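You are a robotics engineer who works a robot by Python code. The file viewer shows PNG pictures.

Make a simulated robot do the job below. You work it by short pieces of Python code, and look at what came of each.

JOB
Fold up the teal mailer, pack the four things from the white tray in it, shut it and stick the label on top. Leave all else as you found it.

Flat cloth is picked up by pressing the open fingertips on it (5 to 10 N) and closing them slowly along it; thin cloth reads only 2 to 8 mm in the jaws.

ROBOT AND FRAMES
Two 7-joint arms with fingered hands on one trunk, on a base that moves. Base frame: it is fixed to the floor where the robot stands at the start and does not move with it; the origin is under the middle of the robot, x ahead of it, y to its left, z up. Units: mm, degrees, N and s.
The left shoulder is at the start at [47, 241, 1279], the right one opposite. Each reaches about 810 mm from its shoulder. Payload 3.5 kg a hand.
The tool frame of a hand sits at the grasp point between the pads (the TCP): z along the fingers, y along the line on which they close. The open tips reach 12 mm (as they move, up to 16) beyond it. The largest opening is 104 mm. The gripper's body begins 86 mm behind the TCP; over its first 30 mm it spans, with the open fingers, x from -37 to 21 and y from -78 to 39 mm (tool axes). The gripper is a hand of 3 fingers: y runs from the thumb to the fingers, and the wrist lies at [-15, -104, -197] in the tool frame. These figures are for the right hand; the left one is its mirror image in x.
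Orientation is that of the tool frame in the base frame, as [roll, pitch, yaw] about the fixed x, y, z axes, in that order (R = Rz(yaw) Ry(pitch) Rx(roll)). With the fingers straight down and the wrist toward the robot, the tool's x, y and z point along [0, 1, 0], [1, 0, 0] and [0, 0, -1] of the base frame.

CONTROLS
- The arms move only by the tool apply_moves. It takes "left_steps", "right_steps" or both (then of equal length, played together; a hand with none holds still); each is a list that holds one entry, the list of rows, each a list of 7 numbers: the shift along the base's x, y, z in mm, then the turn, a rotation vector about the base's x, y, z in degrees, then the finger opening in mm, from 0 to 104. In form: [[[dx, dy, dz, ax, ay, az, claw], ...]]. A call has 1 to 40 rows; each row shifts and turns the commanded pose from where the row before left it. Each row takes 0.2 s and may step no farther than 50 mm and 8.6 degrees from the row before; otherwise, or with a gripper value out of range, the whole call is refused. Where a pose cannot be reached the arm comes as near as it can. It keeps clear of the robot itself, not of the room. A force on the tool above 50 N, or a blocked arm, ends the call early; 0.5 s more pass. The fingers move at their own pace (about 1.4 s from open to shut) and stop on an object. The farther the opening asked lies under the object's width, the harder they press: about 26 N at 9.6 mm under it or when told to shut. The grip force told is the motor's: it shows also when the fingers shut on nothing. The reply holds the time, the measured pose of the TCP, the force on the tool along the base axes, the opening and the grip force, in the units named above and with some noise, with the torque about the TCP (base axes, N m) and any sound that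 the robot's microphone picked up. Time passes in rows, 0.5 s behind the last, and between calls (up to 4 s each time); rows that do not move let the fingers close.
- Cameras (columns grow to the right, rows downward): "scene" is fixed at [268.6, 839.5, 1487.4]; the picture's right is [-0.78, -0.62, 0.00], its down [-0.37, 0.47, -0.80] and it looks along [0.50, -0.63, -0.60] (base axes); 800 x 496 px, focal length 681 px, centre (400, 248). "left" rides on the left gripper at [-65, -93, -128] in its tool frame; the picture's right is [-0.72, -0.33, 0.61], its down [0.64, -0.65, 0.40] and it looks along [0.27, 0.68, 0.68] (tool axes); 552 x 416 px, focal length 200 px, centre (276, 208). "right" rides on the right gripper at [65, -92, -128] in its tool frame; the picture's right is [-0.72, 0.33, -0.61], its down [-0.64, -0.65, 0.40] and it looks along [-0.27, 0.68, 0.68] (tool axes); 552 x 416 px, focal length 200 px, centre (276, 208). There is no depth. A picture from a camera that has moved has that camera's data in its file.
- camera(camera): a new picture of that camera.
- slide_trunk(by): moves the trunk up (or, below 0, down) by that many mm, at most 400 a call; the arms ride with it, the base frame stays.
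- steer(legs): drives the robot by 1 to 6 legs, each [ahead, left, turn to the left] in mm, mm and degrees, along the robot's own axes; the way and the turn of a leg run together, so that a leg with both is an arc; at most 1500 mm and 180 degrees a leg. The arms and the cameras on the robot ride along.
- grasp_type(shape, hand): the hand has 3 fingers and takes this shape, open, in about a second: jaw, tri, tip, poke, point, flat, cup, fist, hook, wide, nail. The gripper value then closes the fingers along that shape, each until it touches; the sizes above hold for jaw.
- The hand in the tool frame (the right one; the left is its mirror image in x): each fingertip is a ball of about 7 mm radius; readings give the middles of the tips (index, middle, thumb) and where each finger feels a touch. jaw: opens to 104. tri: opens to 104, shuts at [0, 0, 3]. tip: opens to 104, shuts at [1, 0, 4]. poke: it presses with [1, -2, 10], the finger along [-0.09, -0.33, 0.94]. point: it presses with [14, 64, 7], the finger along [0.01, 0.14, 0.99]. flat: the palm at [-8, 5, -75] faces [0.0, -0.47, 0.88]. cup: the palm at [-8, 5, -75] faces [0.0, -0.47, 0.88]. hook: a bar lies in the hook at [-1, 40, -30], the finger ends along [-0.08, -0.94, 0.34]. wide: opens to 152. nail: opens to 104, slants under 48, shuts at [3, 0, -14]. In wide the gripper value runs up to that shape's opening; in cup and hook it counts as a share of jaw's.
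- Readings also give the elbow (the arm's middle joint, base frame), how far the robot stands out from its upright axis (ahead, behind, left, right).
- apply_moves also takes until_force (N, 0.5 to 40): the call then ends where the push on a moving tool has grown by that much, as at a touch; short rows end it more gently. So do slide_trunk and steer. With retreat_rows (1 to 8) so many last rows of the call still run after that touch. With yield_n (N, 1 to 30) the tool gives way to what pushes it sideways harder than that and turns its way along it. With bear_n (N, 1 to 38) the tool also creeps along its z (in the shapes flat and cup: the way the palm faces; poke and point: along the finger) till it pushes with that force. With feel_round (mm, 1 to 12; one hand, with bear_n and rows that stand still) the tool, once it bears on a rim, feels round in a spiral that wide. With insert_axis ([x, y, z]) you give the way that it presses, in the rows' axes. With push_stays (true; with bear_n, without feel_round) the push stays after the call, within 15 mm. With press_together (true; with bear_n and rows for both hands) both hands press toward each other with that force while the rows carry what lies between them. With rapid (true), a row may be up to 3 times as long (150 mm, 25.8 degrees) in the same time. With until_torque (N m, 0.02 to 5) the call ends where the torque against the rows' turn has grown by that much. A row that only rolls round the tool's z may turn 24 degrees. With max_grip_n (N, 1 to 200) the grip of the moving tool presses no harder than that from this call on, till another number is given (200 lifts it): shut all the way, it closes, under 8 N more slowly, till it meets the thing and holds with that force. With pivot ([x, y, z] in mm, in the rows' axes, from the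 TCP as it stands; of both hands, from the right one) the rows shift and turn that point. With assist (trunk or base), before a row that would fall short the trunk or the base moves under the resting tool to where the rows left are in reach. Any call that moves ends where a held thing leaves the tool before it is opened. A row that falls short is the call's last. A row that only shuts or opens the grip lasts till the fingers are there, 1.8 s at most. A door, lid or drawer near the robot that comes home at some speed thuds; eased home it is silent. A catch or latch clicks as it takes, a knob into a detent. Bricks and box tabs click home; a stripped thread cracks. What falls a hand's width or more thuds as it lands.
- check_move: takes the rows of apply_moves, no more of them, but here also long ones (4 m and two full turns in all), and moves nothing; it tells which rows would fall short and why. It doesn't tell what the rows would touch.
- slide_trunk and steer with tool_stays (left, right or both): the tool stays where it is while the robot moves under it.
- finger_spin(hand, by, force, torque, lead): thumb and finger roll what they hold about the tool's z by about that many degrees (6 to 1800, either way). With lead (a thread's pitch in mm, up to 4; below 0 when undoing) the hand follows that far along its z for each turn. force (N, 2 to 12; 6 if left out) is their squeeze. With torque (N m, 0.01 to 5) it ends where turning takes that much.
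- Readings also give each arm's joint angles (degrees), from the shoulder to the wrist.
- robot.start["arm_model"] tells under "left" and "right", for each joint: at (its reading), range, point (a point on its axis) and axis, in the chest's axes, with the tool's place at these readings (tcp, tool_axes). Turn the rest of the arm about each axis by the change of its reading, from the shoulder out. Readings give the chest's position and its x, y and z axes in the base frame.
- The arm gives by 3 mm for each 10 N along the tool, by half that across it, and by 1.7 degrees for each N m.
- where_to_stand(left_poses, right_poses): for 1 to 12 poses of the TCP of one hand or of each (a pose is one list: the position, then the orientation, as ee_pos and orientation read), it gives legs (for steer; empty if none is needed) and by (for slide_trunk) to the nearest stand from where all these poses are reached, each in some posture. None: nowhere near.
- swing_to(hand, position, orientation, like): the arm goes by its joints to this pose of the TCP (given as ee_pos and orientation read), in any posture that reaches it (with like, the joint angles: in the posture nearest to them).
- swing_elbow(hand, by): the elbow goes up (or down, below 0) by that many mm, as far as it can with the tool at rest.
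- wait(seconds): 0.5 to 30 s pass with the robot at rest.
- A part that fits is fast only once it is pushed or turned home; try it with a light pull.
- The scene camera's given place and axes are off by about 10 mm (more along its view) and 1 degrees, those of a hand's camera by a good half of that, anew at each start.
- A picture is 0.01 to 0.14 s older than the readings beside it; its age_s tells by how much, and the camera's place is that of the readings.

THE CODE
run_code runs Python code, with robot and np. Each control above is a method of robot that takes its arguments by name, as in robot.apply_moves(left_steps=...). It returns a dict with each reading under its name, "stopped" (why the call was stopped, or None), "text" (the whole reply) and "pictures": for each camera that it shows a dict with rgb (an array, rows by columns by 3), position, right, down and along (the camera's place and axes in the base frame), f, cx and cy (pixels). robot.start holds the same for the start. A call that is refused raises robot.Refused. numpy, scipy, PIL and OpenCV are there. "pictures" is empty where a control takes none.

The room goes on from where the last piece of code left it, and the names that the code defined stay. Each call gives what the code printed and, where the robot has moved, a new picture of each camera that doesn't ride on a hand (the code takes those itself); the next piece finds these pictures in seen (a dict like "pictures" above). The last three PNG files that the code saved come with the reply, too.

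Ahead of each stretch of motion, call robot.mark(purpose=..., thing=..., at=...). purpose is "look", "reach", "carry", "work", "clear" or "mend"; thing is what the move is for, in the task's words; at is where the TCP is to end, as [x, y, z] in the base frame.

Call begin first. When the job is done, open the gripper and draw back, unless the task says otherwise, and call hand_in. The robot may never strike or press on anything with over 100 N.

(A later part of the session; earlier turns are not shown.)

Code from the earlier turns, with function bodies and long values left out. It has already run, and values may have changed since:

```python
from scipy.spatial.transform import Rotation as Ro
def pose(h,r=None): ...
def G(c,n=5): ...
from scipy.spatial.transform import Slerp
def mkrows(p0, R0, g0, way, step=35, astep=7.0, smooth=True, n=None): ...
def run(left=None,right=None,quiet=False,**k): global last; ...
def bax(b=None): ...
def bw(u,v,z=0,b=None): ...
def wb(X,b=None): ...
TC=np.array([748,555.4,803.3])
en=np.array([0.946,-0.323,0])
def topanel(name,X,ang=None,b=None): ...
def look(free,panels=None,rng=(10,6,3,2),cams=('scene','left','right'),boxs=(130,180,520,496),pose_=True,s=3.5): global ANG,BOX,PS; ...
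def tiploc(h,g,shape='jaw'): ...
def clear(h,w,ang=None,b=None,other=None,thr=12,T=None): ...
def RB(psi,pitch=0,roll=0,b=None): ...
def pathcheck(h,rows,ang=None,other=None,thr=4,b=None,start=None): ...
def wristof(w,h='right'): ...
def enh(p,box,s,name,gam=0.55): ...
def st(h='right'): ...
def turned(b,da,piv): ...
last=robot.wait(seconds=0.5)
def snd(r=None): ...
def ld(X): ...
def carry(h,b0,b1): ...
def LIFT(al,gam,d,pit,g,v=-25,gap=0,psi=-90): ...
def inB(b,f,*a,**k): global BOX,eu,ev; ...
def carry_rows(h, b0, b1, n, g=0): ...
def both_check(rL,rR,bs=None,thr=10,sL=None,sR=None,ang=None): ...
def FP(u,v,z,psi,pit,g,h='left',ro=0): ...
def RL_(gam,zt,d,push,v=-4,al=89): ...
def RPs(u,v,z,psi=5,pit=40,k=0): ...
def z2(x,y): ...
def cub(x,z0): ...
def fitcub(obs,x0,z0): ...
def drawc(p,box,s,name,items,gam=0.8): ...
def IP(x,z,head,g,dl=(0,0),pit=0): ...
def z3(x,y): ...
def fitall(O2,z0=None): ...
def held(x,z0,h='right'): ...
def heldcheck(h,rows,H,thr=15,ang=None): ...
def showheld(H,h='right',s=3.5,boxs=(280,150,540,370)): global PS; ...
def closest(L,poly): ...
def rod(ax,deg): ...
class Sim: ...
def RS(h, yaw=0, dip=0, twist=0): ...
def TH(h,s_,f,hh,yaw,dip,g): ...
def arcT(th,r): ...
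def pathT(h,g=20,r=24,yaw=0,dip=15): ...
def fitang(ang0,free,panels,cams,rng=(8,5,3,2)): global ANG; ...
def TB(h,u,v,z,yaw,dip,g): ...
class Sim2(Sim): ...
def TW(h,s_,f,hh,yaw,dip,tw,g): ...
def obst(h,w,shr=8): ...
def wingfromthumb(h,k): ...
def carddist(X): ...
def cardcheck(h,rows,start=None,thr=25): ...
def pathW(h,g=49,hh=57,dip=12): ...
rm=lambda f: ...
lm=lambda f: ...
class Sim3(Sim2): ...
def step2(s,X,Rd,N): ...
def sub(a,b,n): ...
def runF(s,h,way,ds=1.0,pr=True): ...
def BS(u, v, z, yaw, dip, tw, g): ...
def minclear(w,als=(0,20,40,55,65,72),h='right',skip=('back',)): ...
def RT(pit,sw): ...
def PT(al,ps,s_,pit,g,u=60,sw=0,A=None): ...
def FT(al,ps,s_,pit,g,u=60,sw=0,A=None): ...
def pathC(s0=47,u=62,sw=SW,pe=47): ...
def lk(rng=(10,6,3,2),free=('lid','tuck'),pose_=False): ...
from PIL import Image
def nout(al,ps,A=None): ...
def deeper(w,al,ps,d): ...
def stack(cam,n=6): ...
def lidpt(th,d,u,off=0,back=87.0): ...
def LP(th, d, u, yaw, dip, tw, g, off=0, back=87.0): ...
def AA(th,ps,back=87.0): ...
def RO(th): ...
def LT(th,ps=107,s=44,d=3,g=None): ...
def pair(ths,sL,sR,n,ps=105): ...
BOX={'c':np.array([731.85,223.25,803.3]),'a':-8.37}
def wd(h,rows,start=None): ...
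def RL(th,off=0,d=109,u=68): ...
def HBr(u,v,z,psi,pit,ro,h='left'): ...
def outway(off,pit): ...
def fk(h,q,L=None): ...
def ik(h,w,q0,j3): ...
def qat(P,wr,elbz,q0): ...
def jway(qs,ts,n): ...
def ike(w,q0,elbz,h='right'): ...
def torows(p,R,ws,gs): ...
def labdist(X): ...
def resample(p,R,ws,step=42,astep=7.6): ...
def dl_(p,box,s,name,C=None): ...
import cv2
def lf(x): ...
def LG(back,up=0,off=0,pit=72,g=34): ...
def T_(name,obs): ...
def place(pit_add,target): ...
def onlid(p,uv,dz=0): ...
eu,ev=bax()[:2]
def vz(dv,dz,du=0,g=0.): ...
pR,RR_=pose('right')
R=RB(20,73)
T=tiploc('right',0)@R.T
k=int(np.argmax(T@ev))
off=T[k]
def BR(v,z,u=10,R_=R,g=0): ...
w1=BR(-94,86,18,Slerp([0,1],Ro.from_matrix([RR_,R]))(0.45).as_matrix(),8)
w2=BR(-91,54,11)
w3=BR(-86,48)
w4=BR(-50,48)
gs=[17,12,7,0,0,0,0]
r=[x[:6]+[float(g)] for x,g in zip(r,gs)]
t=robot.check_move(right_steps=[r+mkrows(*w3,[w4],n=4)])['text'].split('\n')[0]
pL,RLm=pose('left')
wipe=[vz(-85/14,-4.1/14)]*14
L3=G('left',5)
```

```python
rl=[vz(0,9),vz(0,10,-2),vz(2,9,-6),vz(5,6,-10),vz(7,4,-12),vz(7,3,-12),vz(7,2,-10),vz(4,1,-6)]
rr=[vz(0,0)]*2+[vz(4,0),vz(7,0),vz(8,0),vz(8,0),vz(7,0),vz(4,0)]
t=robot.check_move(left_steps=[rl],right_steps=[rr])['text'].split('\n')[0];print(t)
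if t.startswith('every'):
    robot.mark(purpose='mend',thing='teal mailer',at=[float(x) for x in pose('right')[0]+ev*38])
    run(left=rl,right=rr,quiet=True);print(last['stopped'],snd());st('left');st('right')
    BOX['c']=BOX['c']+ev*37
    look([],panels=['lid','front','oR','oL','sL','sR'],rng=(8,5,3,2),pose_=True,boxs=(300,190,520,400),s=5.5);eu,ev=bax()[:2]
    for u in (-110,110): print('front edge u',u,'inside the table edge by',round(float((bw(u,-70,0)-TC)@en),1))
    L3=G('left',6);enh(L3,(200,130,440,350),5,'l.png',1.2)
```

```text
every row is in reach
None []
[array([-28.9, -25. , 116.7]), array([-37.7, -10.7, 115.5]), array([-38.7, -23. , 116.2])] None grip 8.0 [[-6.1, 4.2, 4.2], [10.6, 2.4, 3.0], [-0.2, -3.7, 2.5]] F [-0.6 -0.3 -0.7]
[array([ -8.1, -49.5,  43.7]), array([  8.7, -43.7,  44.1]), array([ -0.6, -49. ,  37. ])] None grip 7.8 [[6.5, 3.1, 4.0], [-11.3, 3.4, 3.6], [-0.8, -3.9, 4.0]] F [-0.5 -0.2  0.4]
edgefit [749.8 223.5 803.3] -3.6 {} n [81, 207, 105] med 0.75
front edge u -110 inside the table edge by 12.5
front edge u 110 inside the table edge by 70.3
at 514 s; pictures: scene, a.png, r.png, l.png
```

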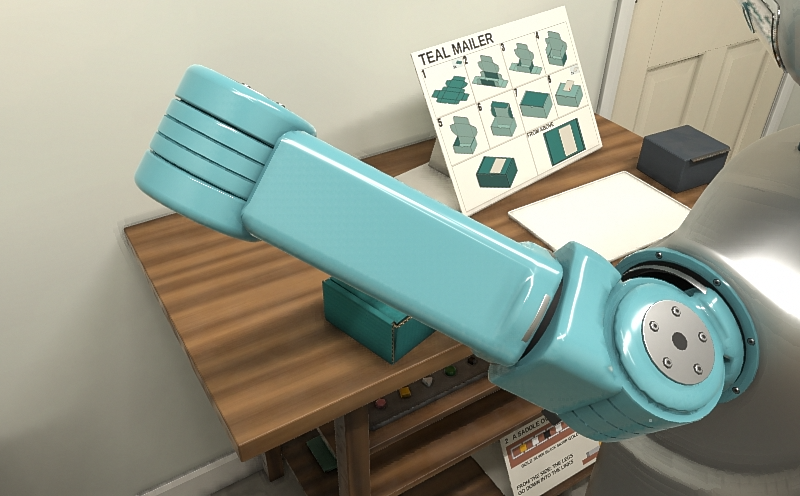

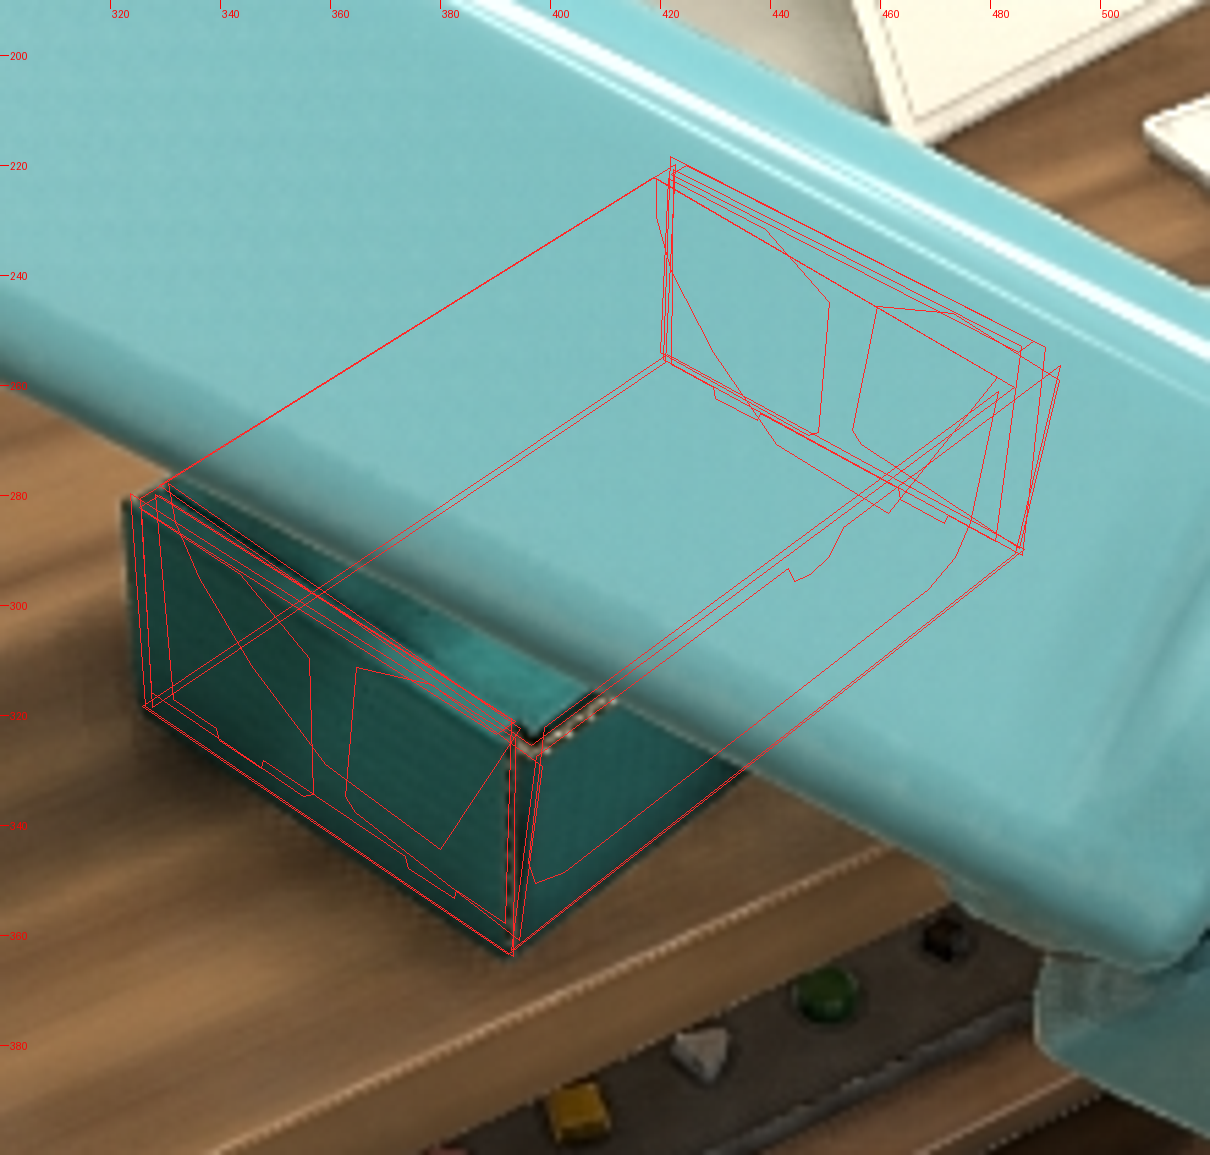

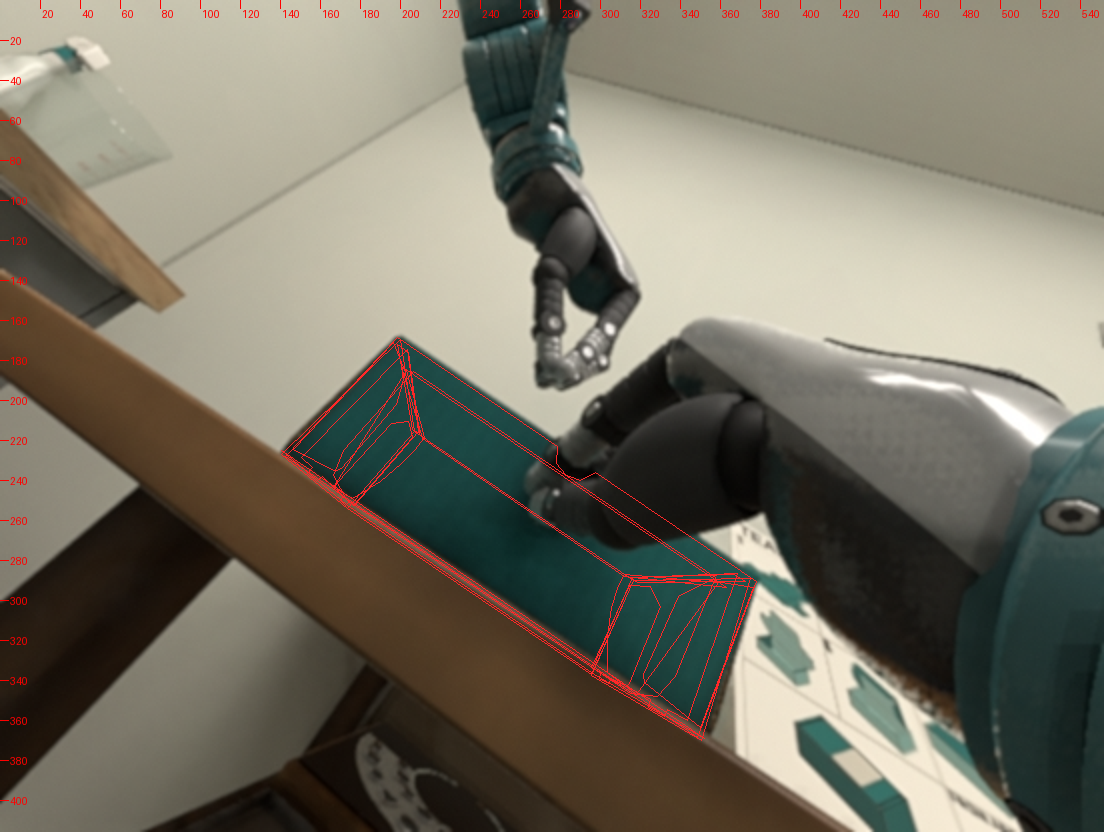

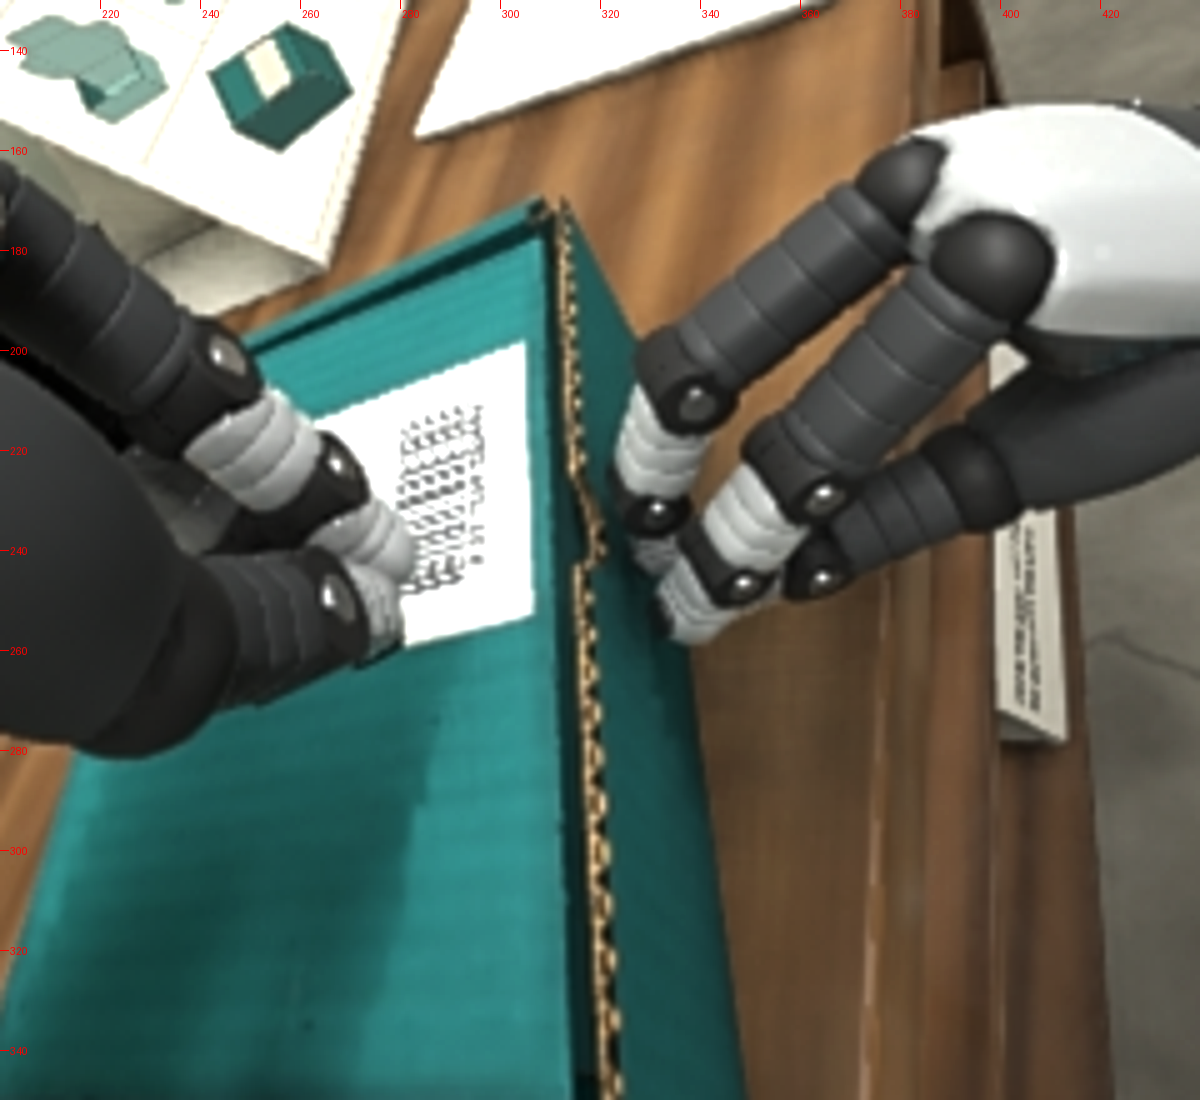

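```python
pL,RLm=pose('left');pR,RR_=pose('right')
EL=(bw(-185,5,150),RB(-50,25,-20),70);ER=(bw(140,-125,105),RB(22,70),70)
rl=mkrows(pL,RLm,0,[(bw(-110,-25,140),Slerp([0,1],Ro.from_matrix([RLm,EL[1]]))(0.5).as_matrix(),25),EL],n=8)
rr=mkrows(pR,RR_,0,[(pR-ev*22+eu*14+[0,0,8],RR_,0),(bw(80,-122,88),ER[1],30),ER],n=8)
gs=[0,8,18,28,39,50,60,70]
rl=[r[:6]+[float(g)] for r,g in zip(rl,gs)];rr=[r[:6]+[float(g)] for r,g in zip(rr,[0,0,10,22,34,46,58,70])]
t=robot.check_move(left_steps=[rl],right_steps=[rr])['text'].split('\n')[0];print(t)
pathcheck('left',rl,thr=20);print('R');pathcheck('right',rr,thr=20);cardcheck('right',rr,thr=60)
if t.startswith('every'):
    robot.mark(purpose='clear',thing='teal mailer',at=[float(x) for x in ER[0]])
    run(left=rl,right=rr,quiet=True);print(last['stopped'],snd());st('left');st('right')
    SF,LF,RF=G('scene',8),G('left',6),G('right',6)
    enh(SF,(300,190,520,380),5.5,'a.png',1.0);enh(LF,(270,110,470,320),5.5,'l.png',1.1);enh(RF,(0,0,552,416),2.2,'r.png',0.8)
```

```text
every row is in reach
R
  row 1 front/middle:18
card []
None []
[array([-153.9,   33.8,  163.2]), array([-162.9,   45.5,  157.6]), array([-209. ,  -20.5,  128.4])] None grip 0.0 [[-5.2, 42.2, 4.3], [10.6, 42.6, 4.7], [1.0, -42.4, 3.2]] F [-0.5 -1.2  0.3]
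[array([ 129.3, -110.3,  141.8]), array([ 145. , -104.5,  141.7]), array([ 145.1, -135.6,   63.6])] None grip 0.0 [[6.0, 42.0, 4.2], [-10.7, 41.7, 3.7], [0.8, -41.6, 3.4]] F [-0.1 -0.   0.7]
at 519 s; pictures: scene, a.png, l.png, r.png
```

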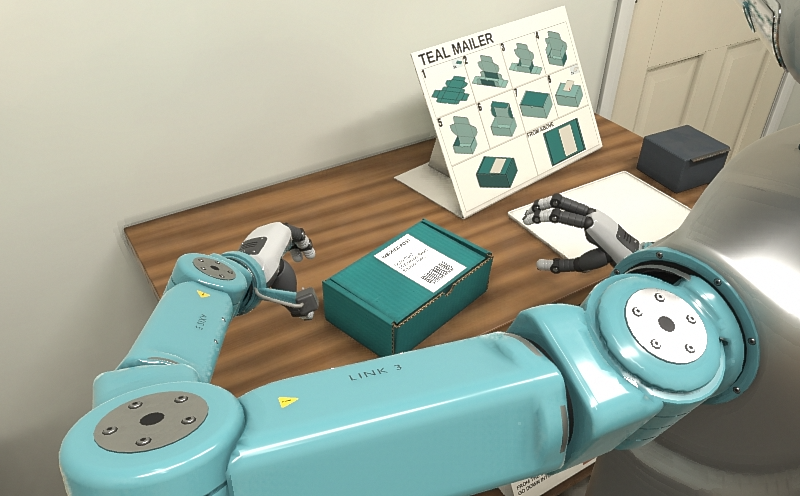

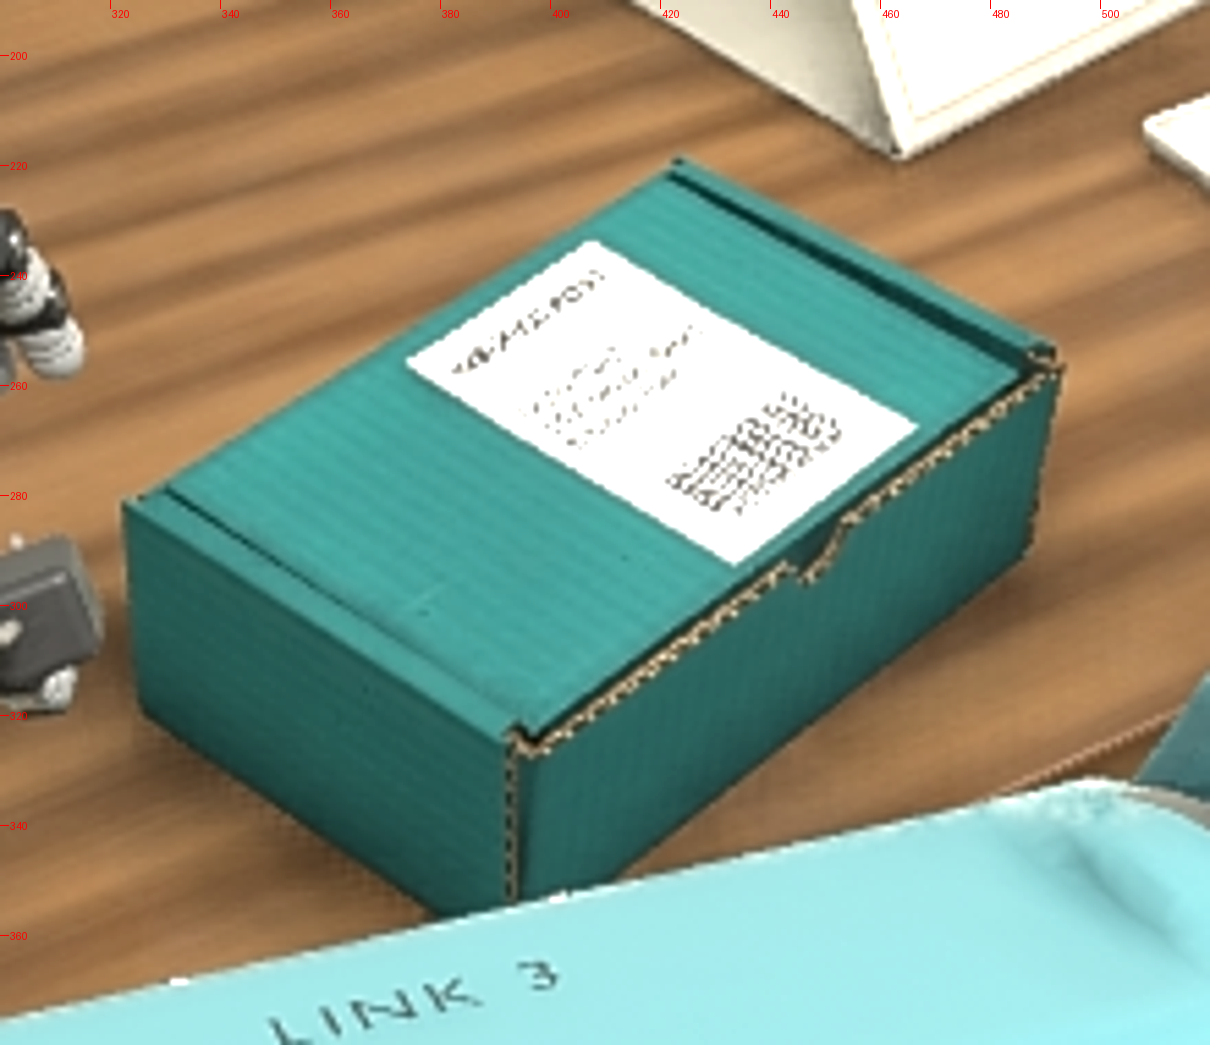

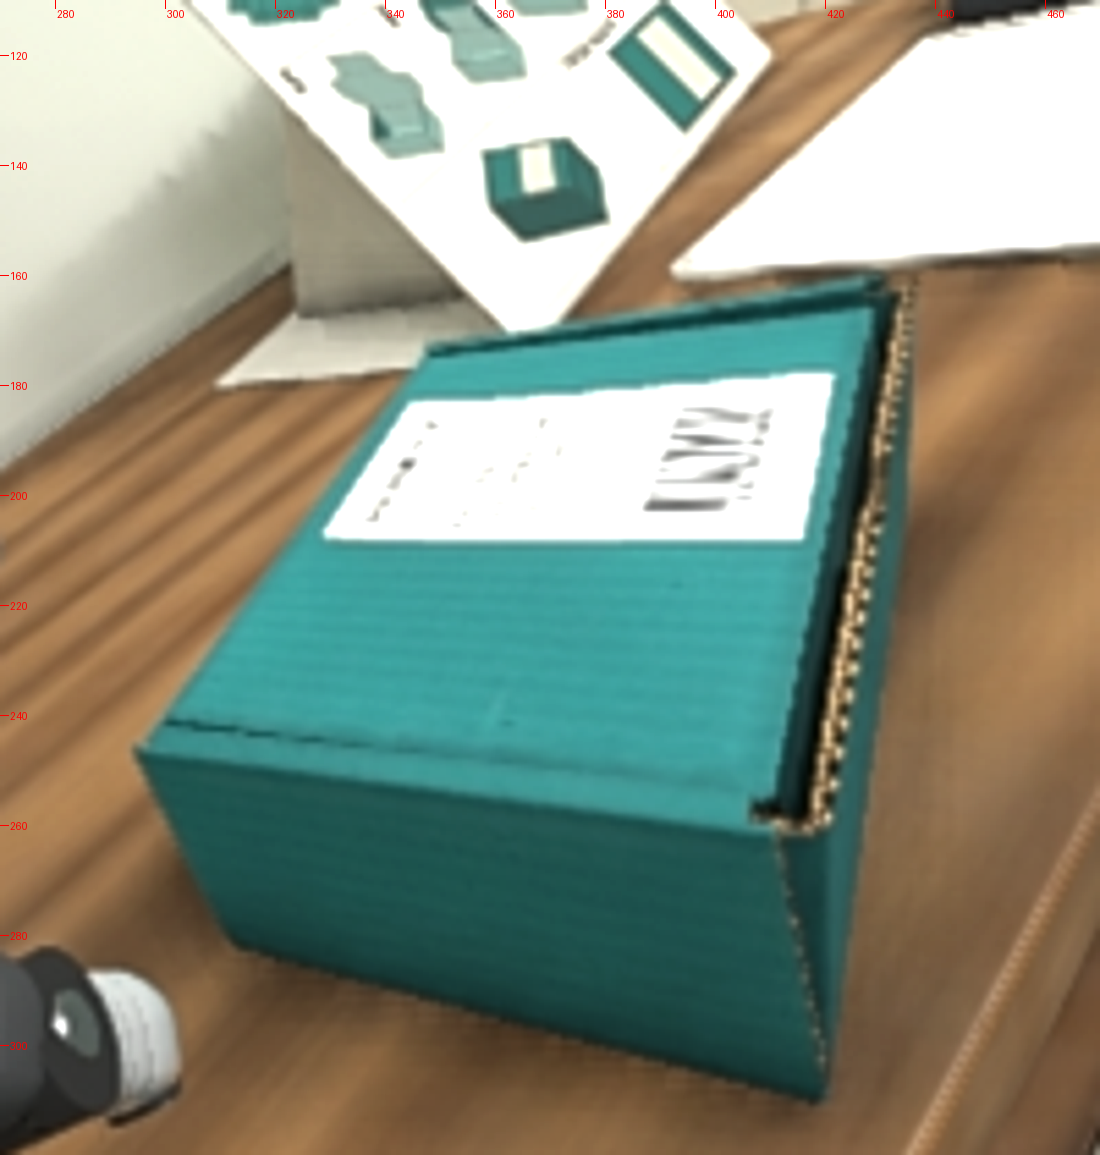

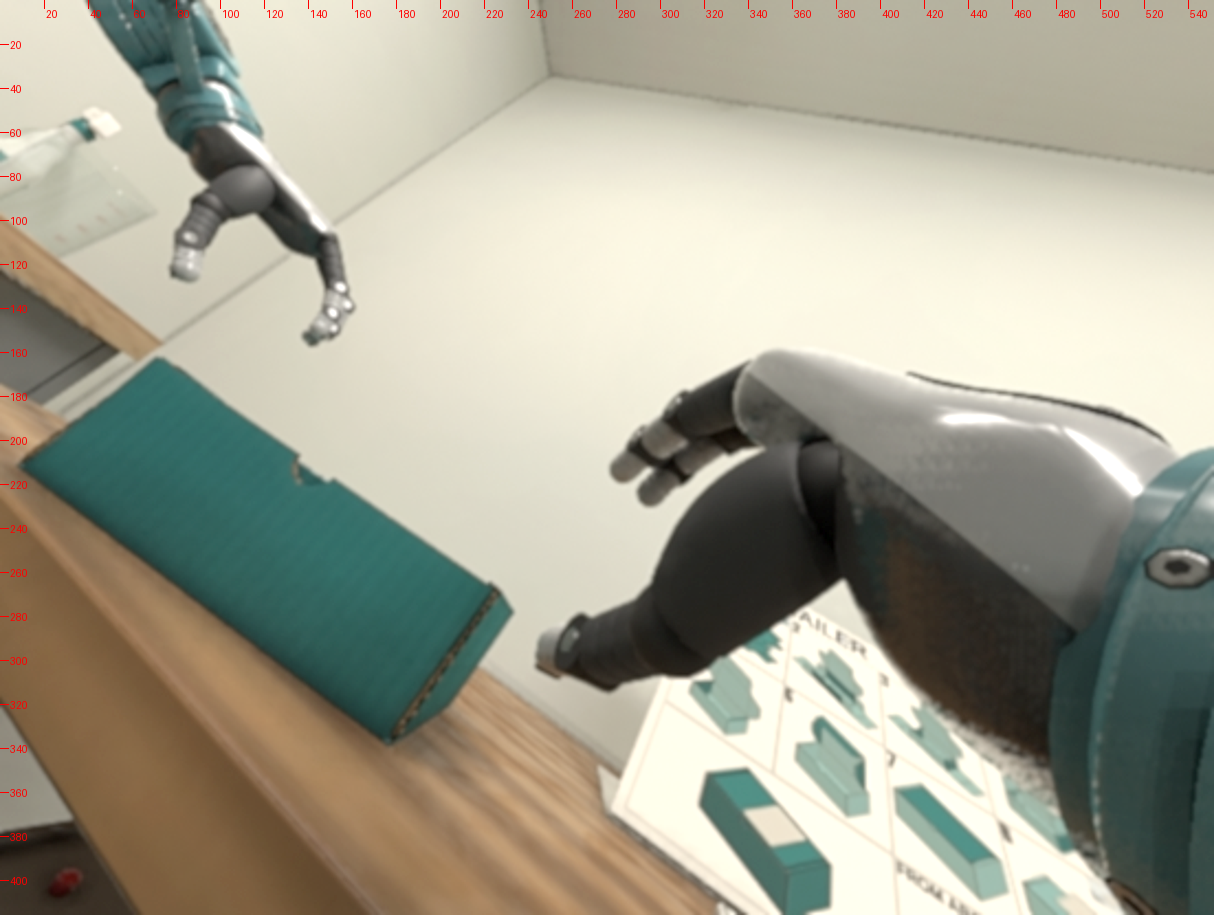

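```python
last=robot.wait(seconds=6);print(snd())
S9,L9=G('scene',8),G('left',6)
look(['lid','front','back'],panels=['lid','front','oR','oL','sL','sR'],rng=(3,2,2),pose_=True);eu,ev=bax()[:2]
for n,a,b in [('far left',(373.3,255.5),(328.5,207.8)),('far right',(407.5,233.3),(344.3,183)),('near right',(467.3,267.5),(421.8,177.6)),('near left',(433.6,292.7),(416,208.3))]:
    x=T_(n,[(S9,a),(L9,b)]);print('    above lid',round(-2.5-float(topanel('lid',x[None])[0][2]),1))
d=np.abs(S9['rgb'].astype(float)-SF['rgb'].astype(float)).mean(2);print('change over the wait: max',d[200:370,310:505].max().round(1),'mean',d[200:370,310:505].mean().round(2))
s0=robot.start['pictures']['scene']['rgb'];s1=robot.camera(camera='scene')['pictures']['scene']['rgb']
Image.fromarray(np.vstack([s0,s1])).resize((1200,1488),Image.LANCZOS).save('a.png')
enh(S9,(300,190,520,380),5,'l.png',1.0);enh(L9,(270,110,470,320),5,'r.png',1.1)
```

```text
[]
edgefit [749.8 222.9 803.3] -3.78 {'lid': np.float64(91.3), 'front': np.float64(83.8), 'back': np.float64(91.8)} n [241, 216, 259] med 0.5
far left [-23.4  51.7  78.7] [0.3, 0.3]
    above lid 6.4
far right [51.1 51.8 81.1] [0.9, 0.9]
    above lid 8.8
near right [ 58.1 -60.1  71.1] [1.2, 1.2]
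    above lid 4.7
near left [-18.8 -61.1  70.4] [0.7, 0.7]
    above lid 4.1
change over the wait: max 109.0 mean 0.72
at 525 s; pictures: scene, a.png, l.png, r.png
```

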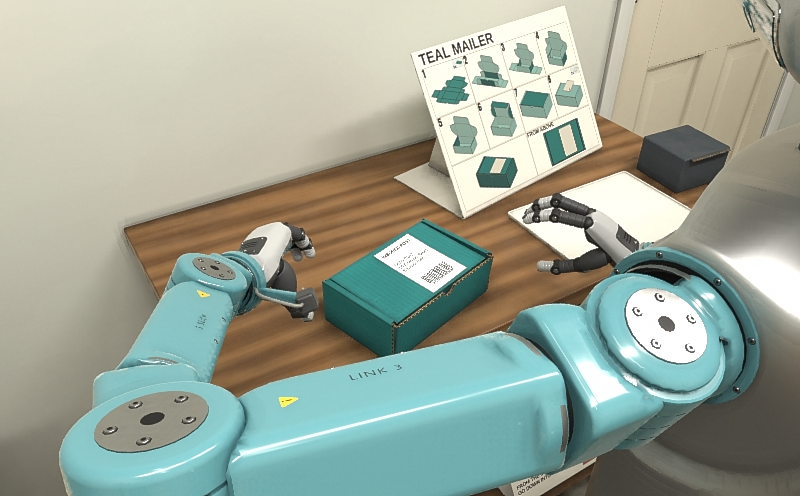

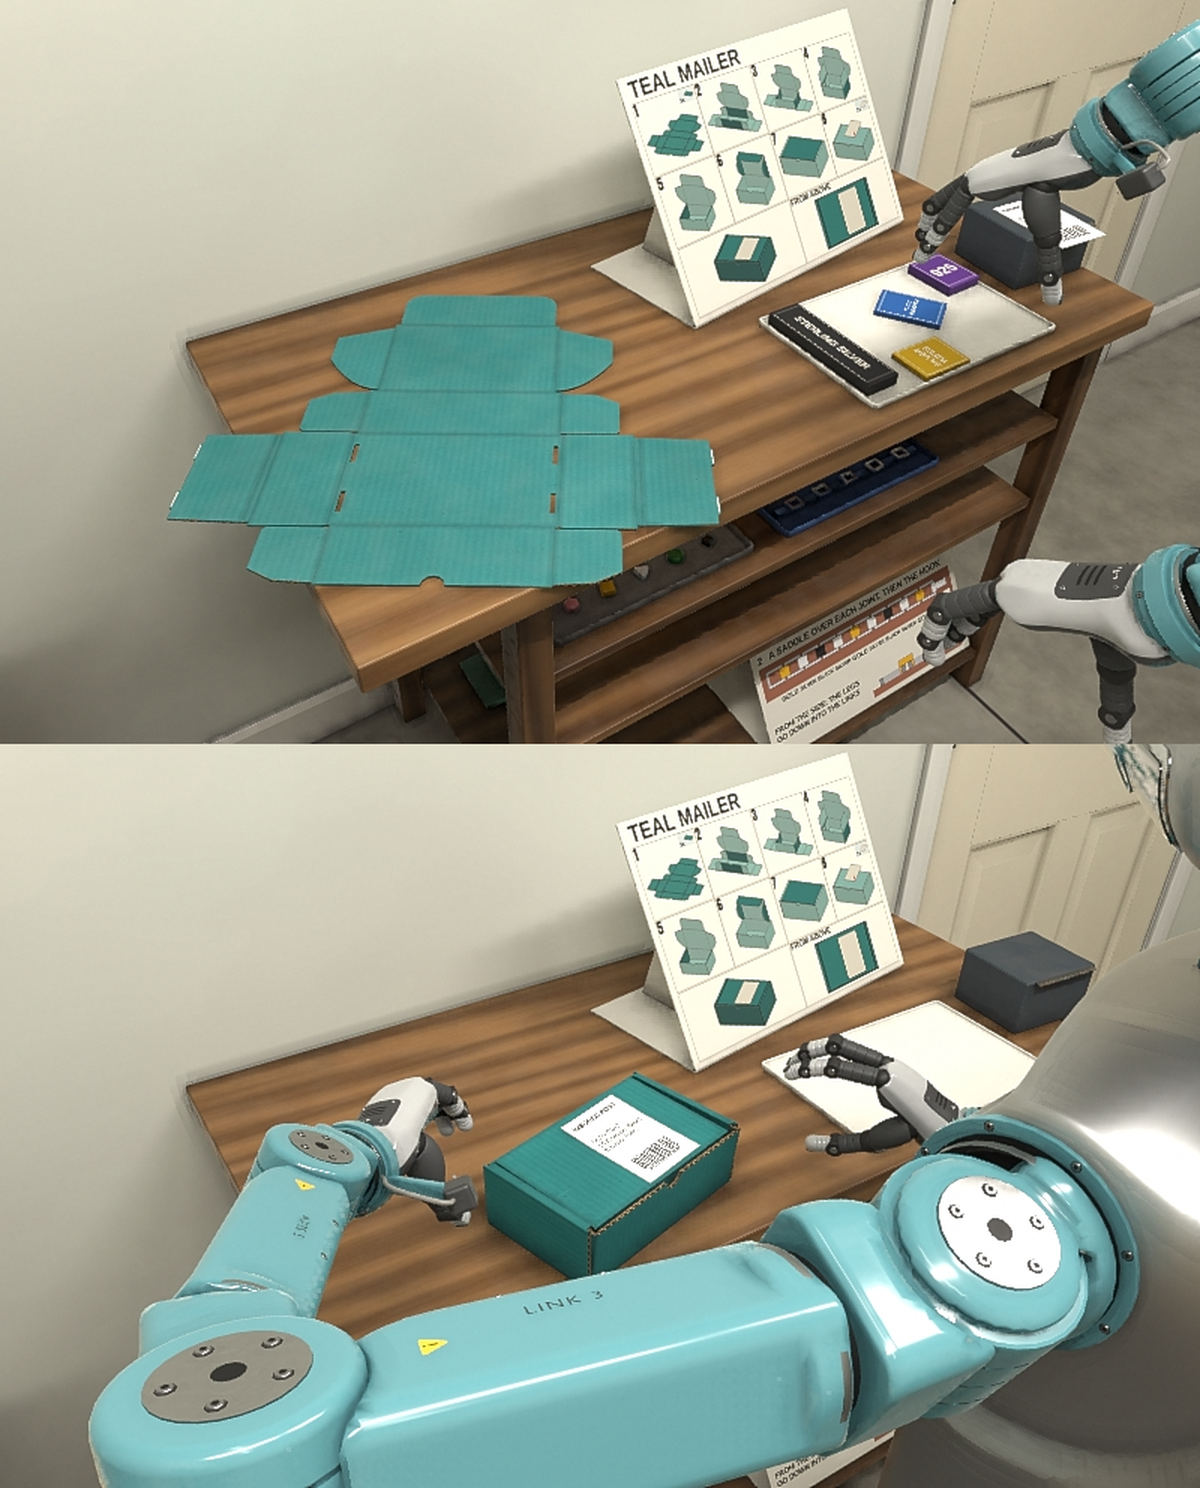

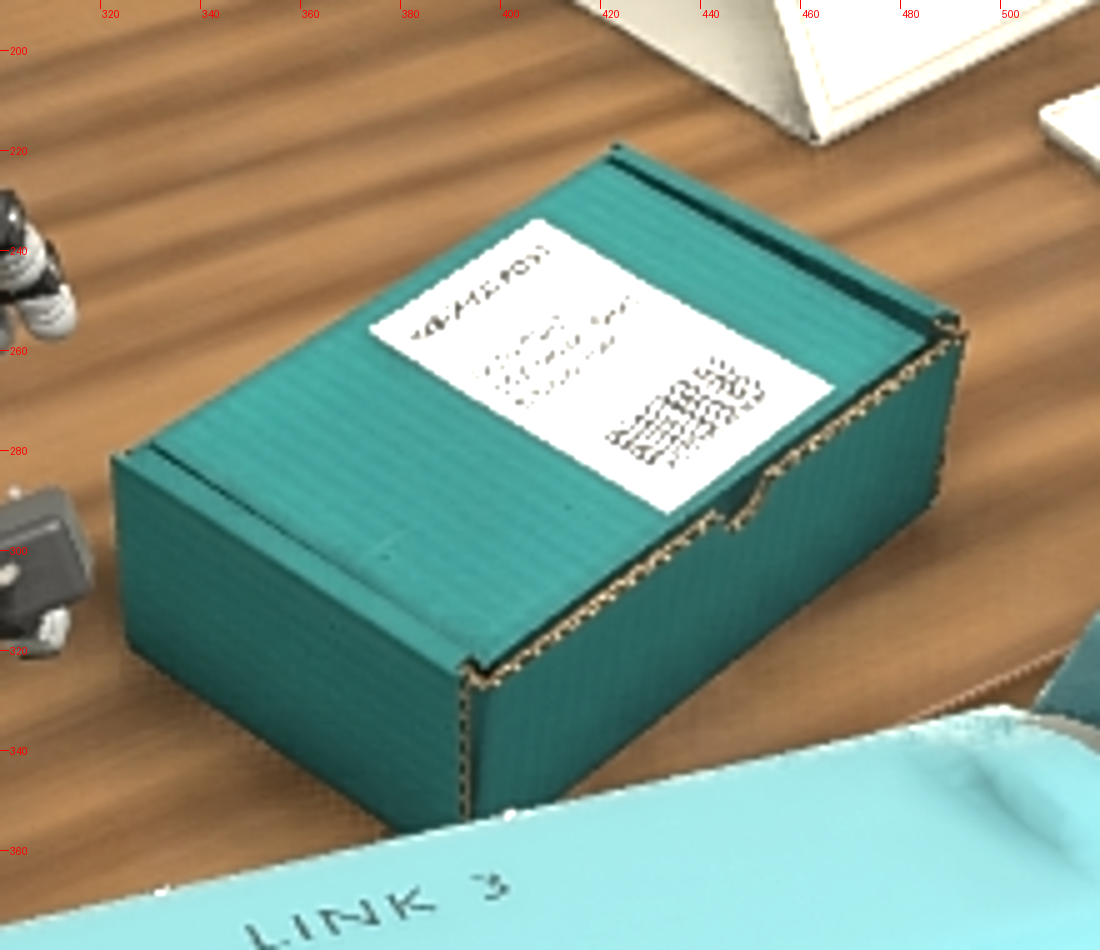

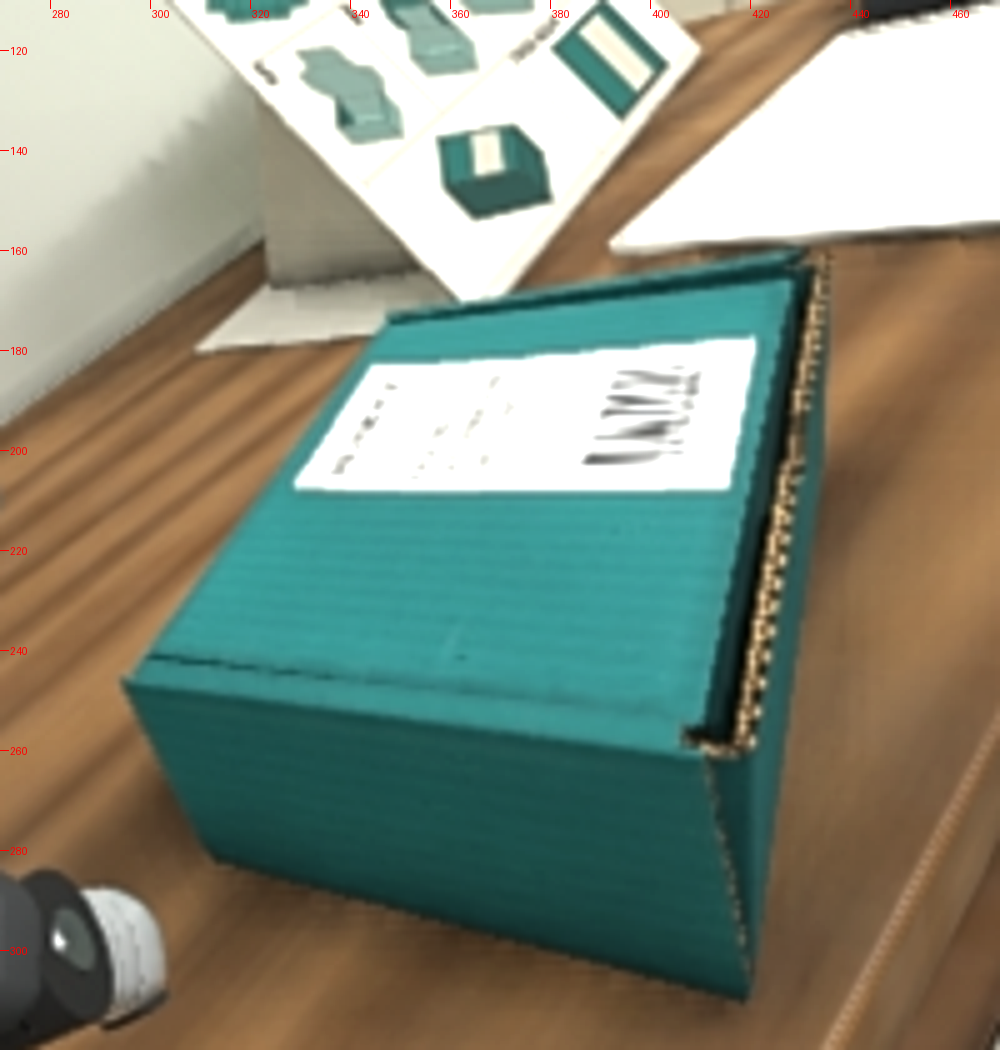

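```python
enh(S9,(320,210,500,335),7,'a.png',1.3);enh(L9,(290,150,440,270),8,'l.png',1.3)
# sub-pixel outline of the label in both views: straightness of its long edges
def outline(p,box):
    x0,y0,x1,y1=box;g=p['rgb'][y0:y1,x0:x1,0].astype(np.float32);k=8
    u=cv2.resize(g,None,fx=k,fy=k,interpolation=cv2.INTER_LINEAR);m=(u>(np.percentile(g,98)+np.median(g))/2).astype(np.uint8)
    c=max(cv2.findContours(m,cv2.RETR_EXTERNAL,cv2.CHAIN_APPROX_NONE)[0],key=cv2.contourArea)[:,0].astype(float)
    return (c+0.5)/k+[x0,y0]
def quad(c,init):
    Ls=[]
    for i in range(4):
        a,b=np.array(init[i]),np.array(init[(i+1)%4]);d=(b-a)/np.linalg.norm(b-a);n=np.array([-d[1],d[0]]);t=(c-a)@d/np.linalg.norm(b-a)
        s=(t>0.06)&(t<0.94)&(abs((c-a)@n)<2.2);q=c[s];m=q.mean(0);v=np.linalg.svd(q-m,full_matrices=False)[2];r=(q-m)@v[1];tt=t[s]
        print('   edge',i,'bow px',[round(float(r[(tt>=x)&(tt<x+0.15)].mean()),2) for x in np.arange(0.05,0.94,0.15)]);Ls.append((v[1],v[1]@m))
    return [np.linalg.solve(np.array([Ls[i-1][0],Ls[i][0]]),[Ls[i-1][1],Ls[i][1]]) for i in range(4)]
qs=quad(outline(S9,(365,228,472,297)),[(373.3,255.5),(407.5,233.3),(467.3,267.5),(433.6,292.7)])
ql=quad(outline(L9,(326,174,425,212)),[(328.3,207.6),(344,183),(421.2,177.3),(415.8,208)])
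for n,a,b in zip(('FL','FR','NR','NL'),qs,ql): T_('label '+n,[(S9,a),(L9,b)])
for n,a,b in [('lid back left',(330,279),(299,240.8)),('lid back right',(421,222.8),(347.5,174.8)),('lid front right',(485.3,258.3),(428.5,166.3)),('lid front left',(397.3,322.3),(410.5,255.8)),('scuff mark on lid',(413.8,291.3),(392.7,215.8)),('second mark',(377,301),(362.3,241.3))]: T_(n,[(S9,a),(L9,b)])
```

```text
edge 0 bow px [-0.04, 0.03, 0.04, 0.01, -0.03, -0.0]
   edge 1 bow px [-0.25, 0.09, 0.21, 0.11, -0.01, -0.16]
   edge 2 bow px [-0.0, -0.02, 0.02, 0.0, 0.02, -0.02]
   edge 3 bow px [-0.12, -0.03, 0.09, 0.16, 0.09, -0.2]
   edge 0 bow px [-0.02, 0.05, -0.04, 0.03, 0.04, -0.07]
   edge 1 bow px [-0.28, 0.15, 0.16, 0.05, 0.0, -0.11]
   edge 2 bow px [0.04, 0.02, -0.06, -0.04, -0.01, 0.07]
   edge 3 bow px [-0.24, 0.12, 0.09, 0.13, 0.12, -0.24]
label FL [-28.6  46.2  82.8] [0.2, 0.2]
label FR [53.7 54.3 76.8] [0.4, 0.4]
label NR [ 58.8 -58.4  69.5] [1.2, 1.2]
label NL [-18.4 -60.6  70.7] [1.6, 1.6]
lid back left [-114.7   47.1   91.2] [1.4, 1.4]
lid back right [91.7 60.3 77.3] [1.8, 1.8]
lid front right [ 95.2 -65.1  70.2] [1.3, 1.3]
lid front left [-97.1 -64.8  68.9] [0.3, 0.3]
scuff mark on lid [-36.  -39.4  71.3] [1.1, 1.1]
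second mark [-86.3 -17.   71.7] [0.9, 0.9]
at 525 s; pictures: a.png, l.png
```

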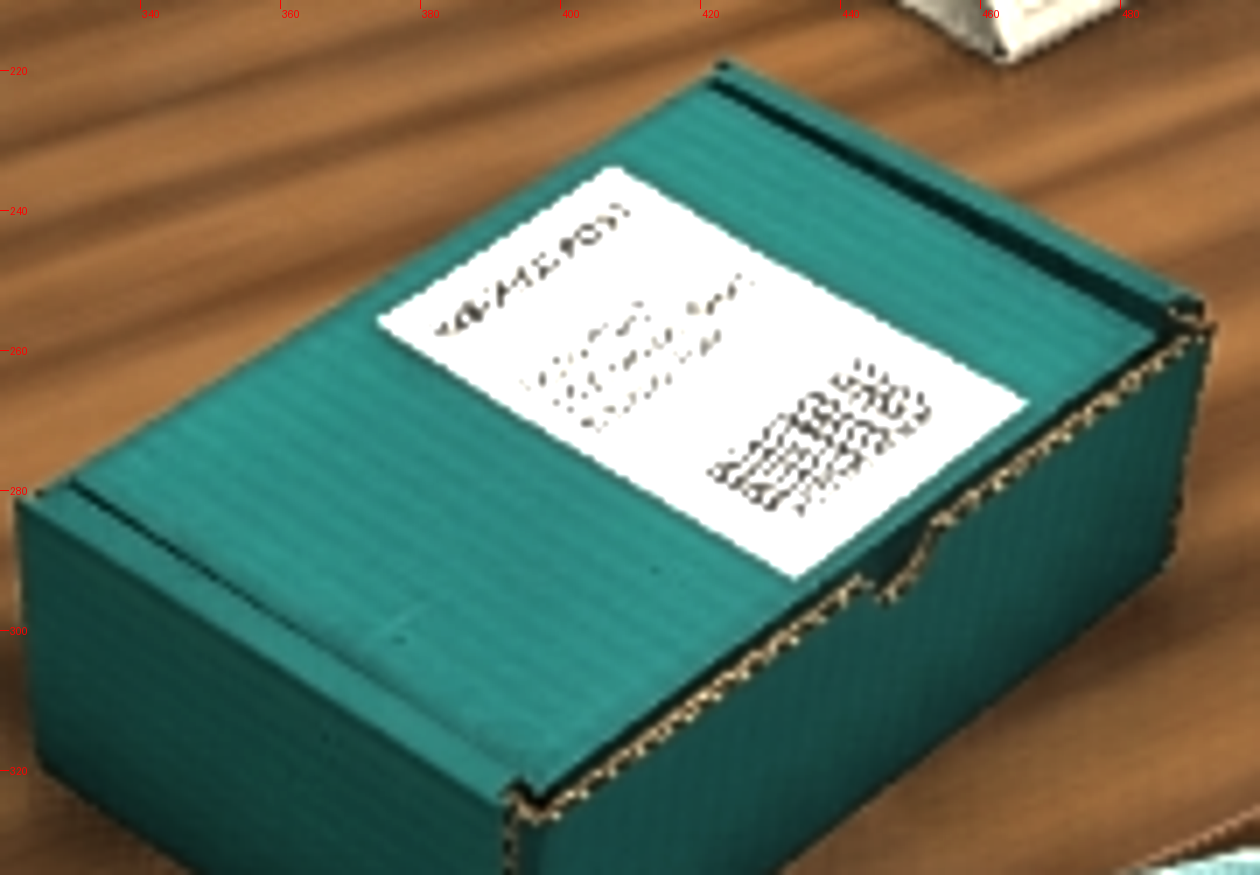

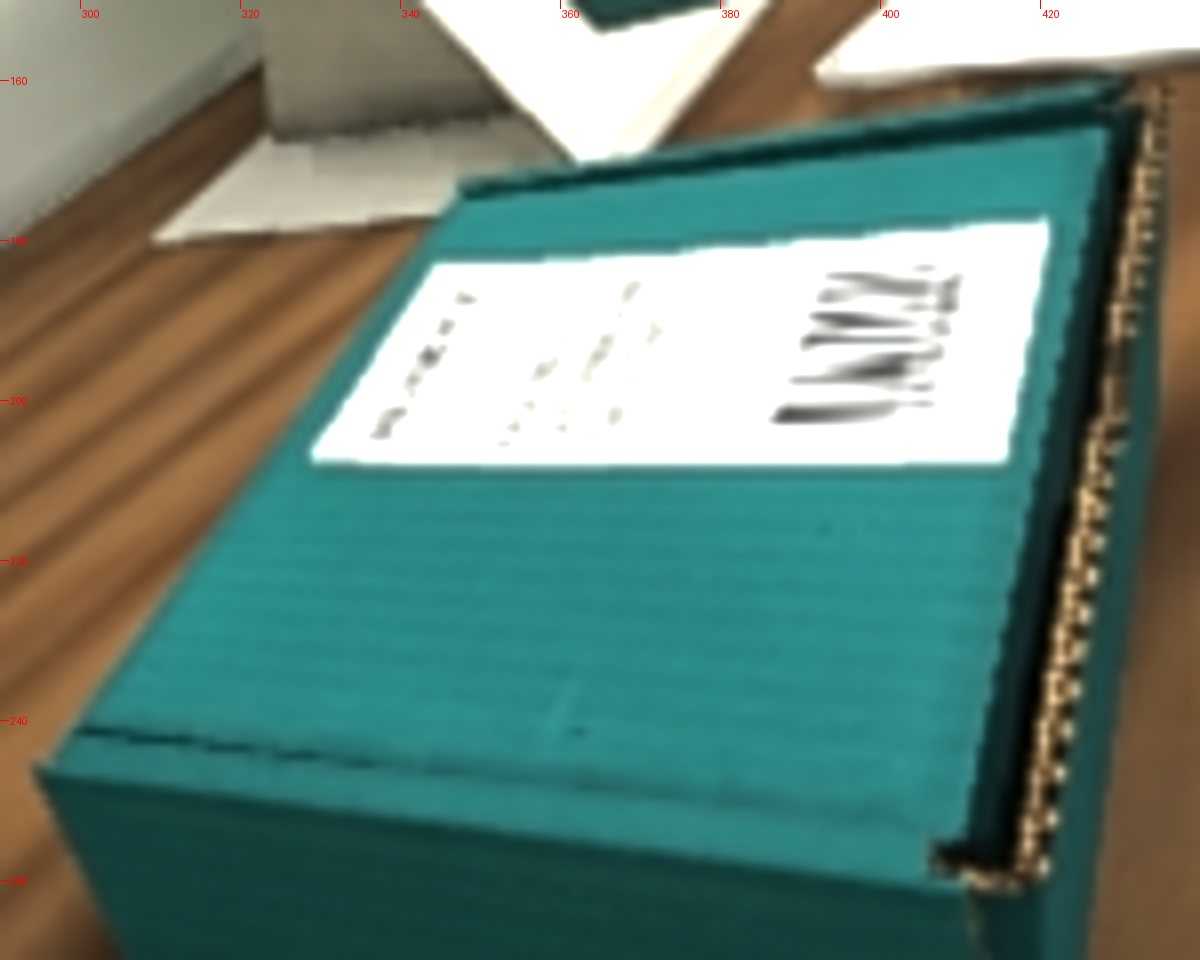

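```python
Cs=[wb(onlid(S9,q)) for q in qs];Cl=[wb(onlid(L9,q)) for q in ql];print([c.round(1) for c in Cs],[c.round(1) for c in Cl])
print('back edge',[wb(onlid(S9,uv)).round(1) for uv in [(350,266.2),(400,233.7)]],[wb(onlid(L9,uv)).round(1) for uv in [(310,225.8),(335,192)]])
TL=np.array([[-6.1,4.2,4.2],[10.6,2.4,3.0],[-0.2,-3.7,2.5]])
def MF(u,v,z,o=(-60,12,-18),g=0):
    R=RB(*o);return (bw(u,v,z)-R@TL[1],R,g)
w=MF(19,38,82);print([wb(w[0]+w[1]@t).round(1) for t in TL])
pL,RLm=pose('left')
way=[MF(-70,30,135,(-55,18,-19),25),MF(10,37,105),MF(19,38,90)]
rl=mkrows(pL,RLm,70,way,n=9);rl=[r[:6]+[float(g)] for r,g in zip(rl,[58,46,34,22,10,0,0,0,0])]
print(np.linalg.norm(np.array(rl)[:,:3],axis=1).round(0));pathcheck('left',rl,thr=12,other=(*pose('right'),70))
print(robot.check_move(left_steps=[rl+[vz(0,-9),vz(14,0),vz(0,20)]])['text'].split('\n')[0])
```

```text
[array([-19.3,  55.3,  72.8]), array([57.6, 57.4, 72.9]), array([ 59.8, -58.1,  67.3]), array([-17. , -59.8,  67.3])] [array([-13.4,  56.4,  72.8]), array([61.9, 58.8, 73. ]), array([ 64.9, -56.9,  67.4]), array([-10.9, -58.6,  67.3])]
back edge [array([-60. ,  63.1,  73.2]), array([50.1, 65.6, 73.3])] [array([-62.8,  67.6,  73.4]), array([36. , 66.9, 73.3])]
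[array([28.8, 25. , 86.4]), array([19., 38., 82.]), array([19. , 25.9, 84.6])]
[25. 25. 25. 24. 24. 26. 26. 24. 23.]
  row 9 lid/middle:11
every row is in reach
at 525 s; pictures: scene
```

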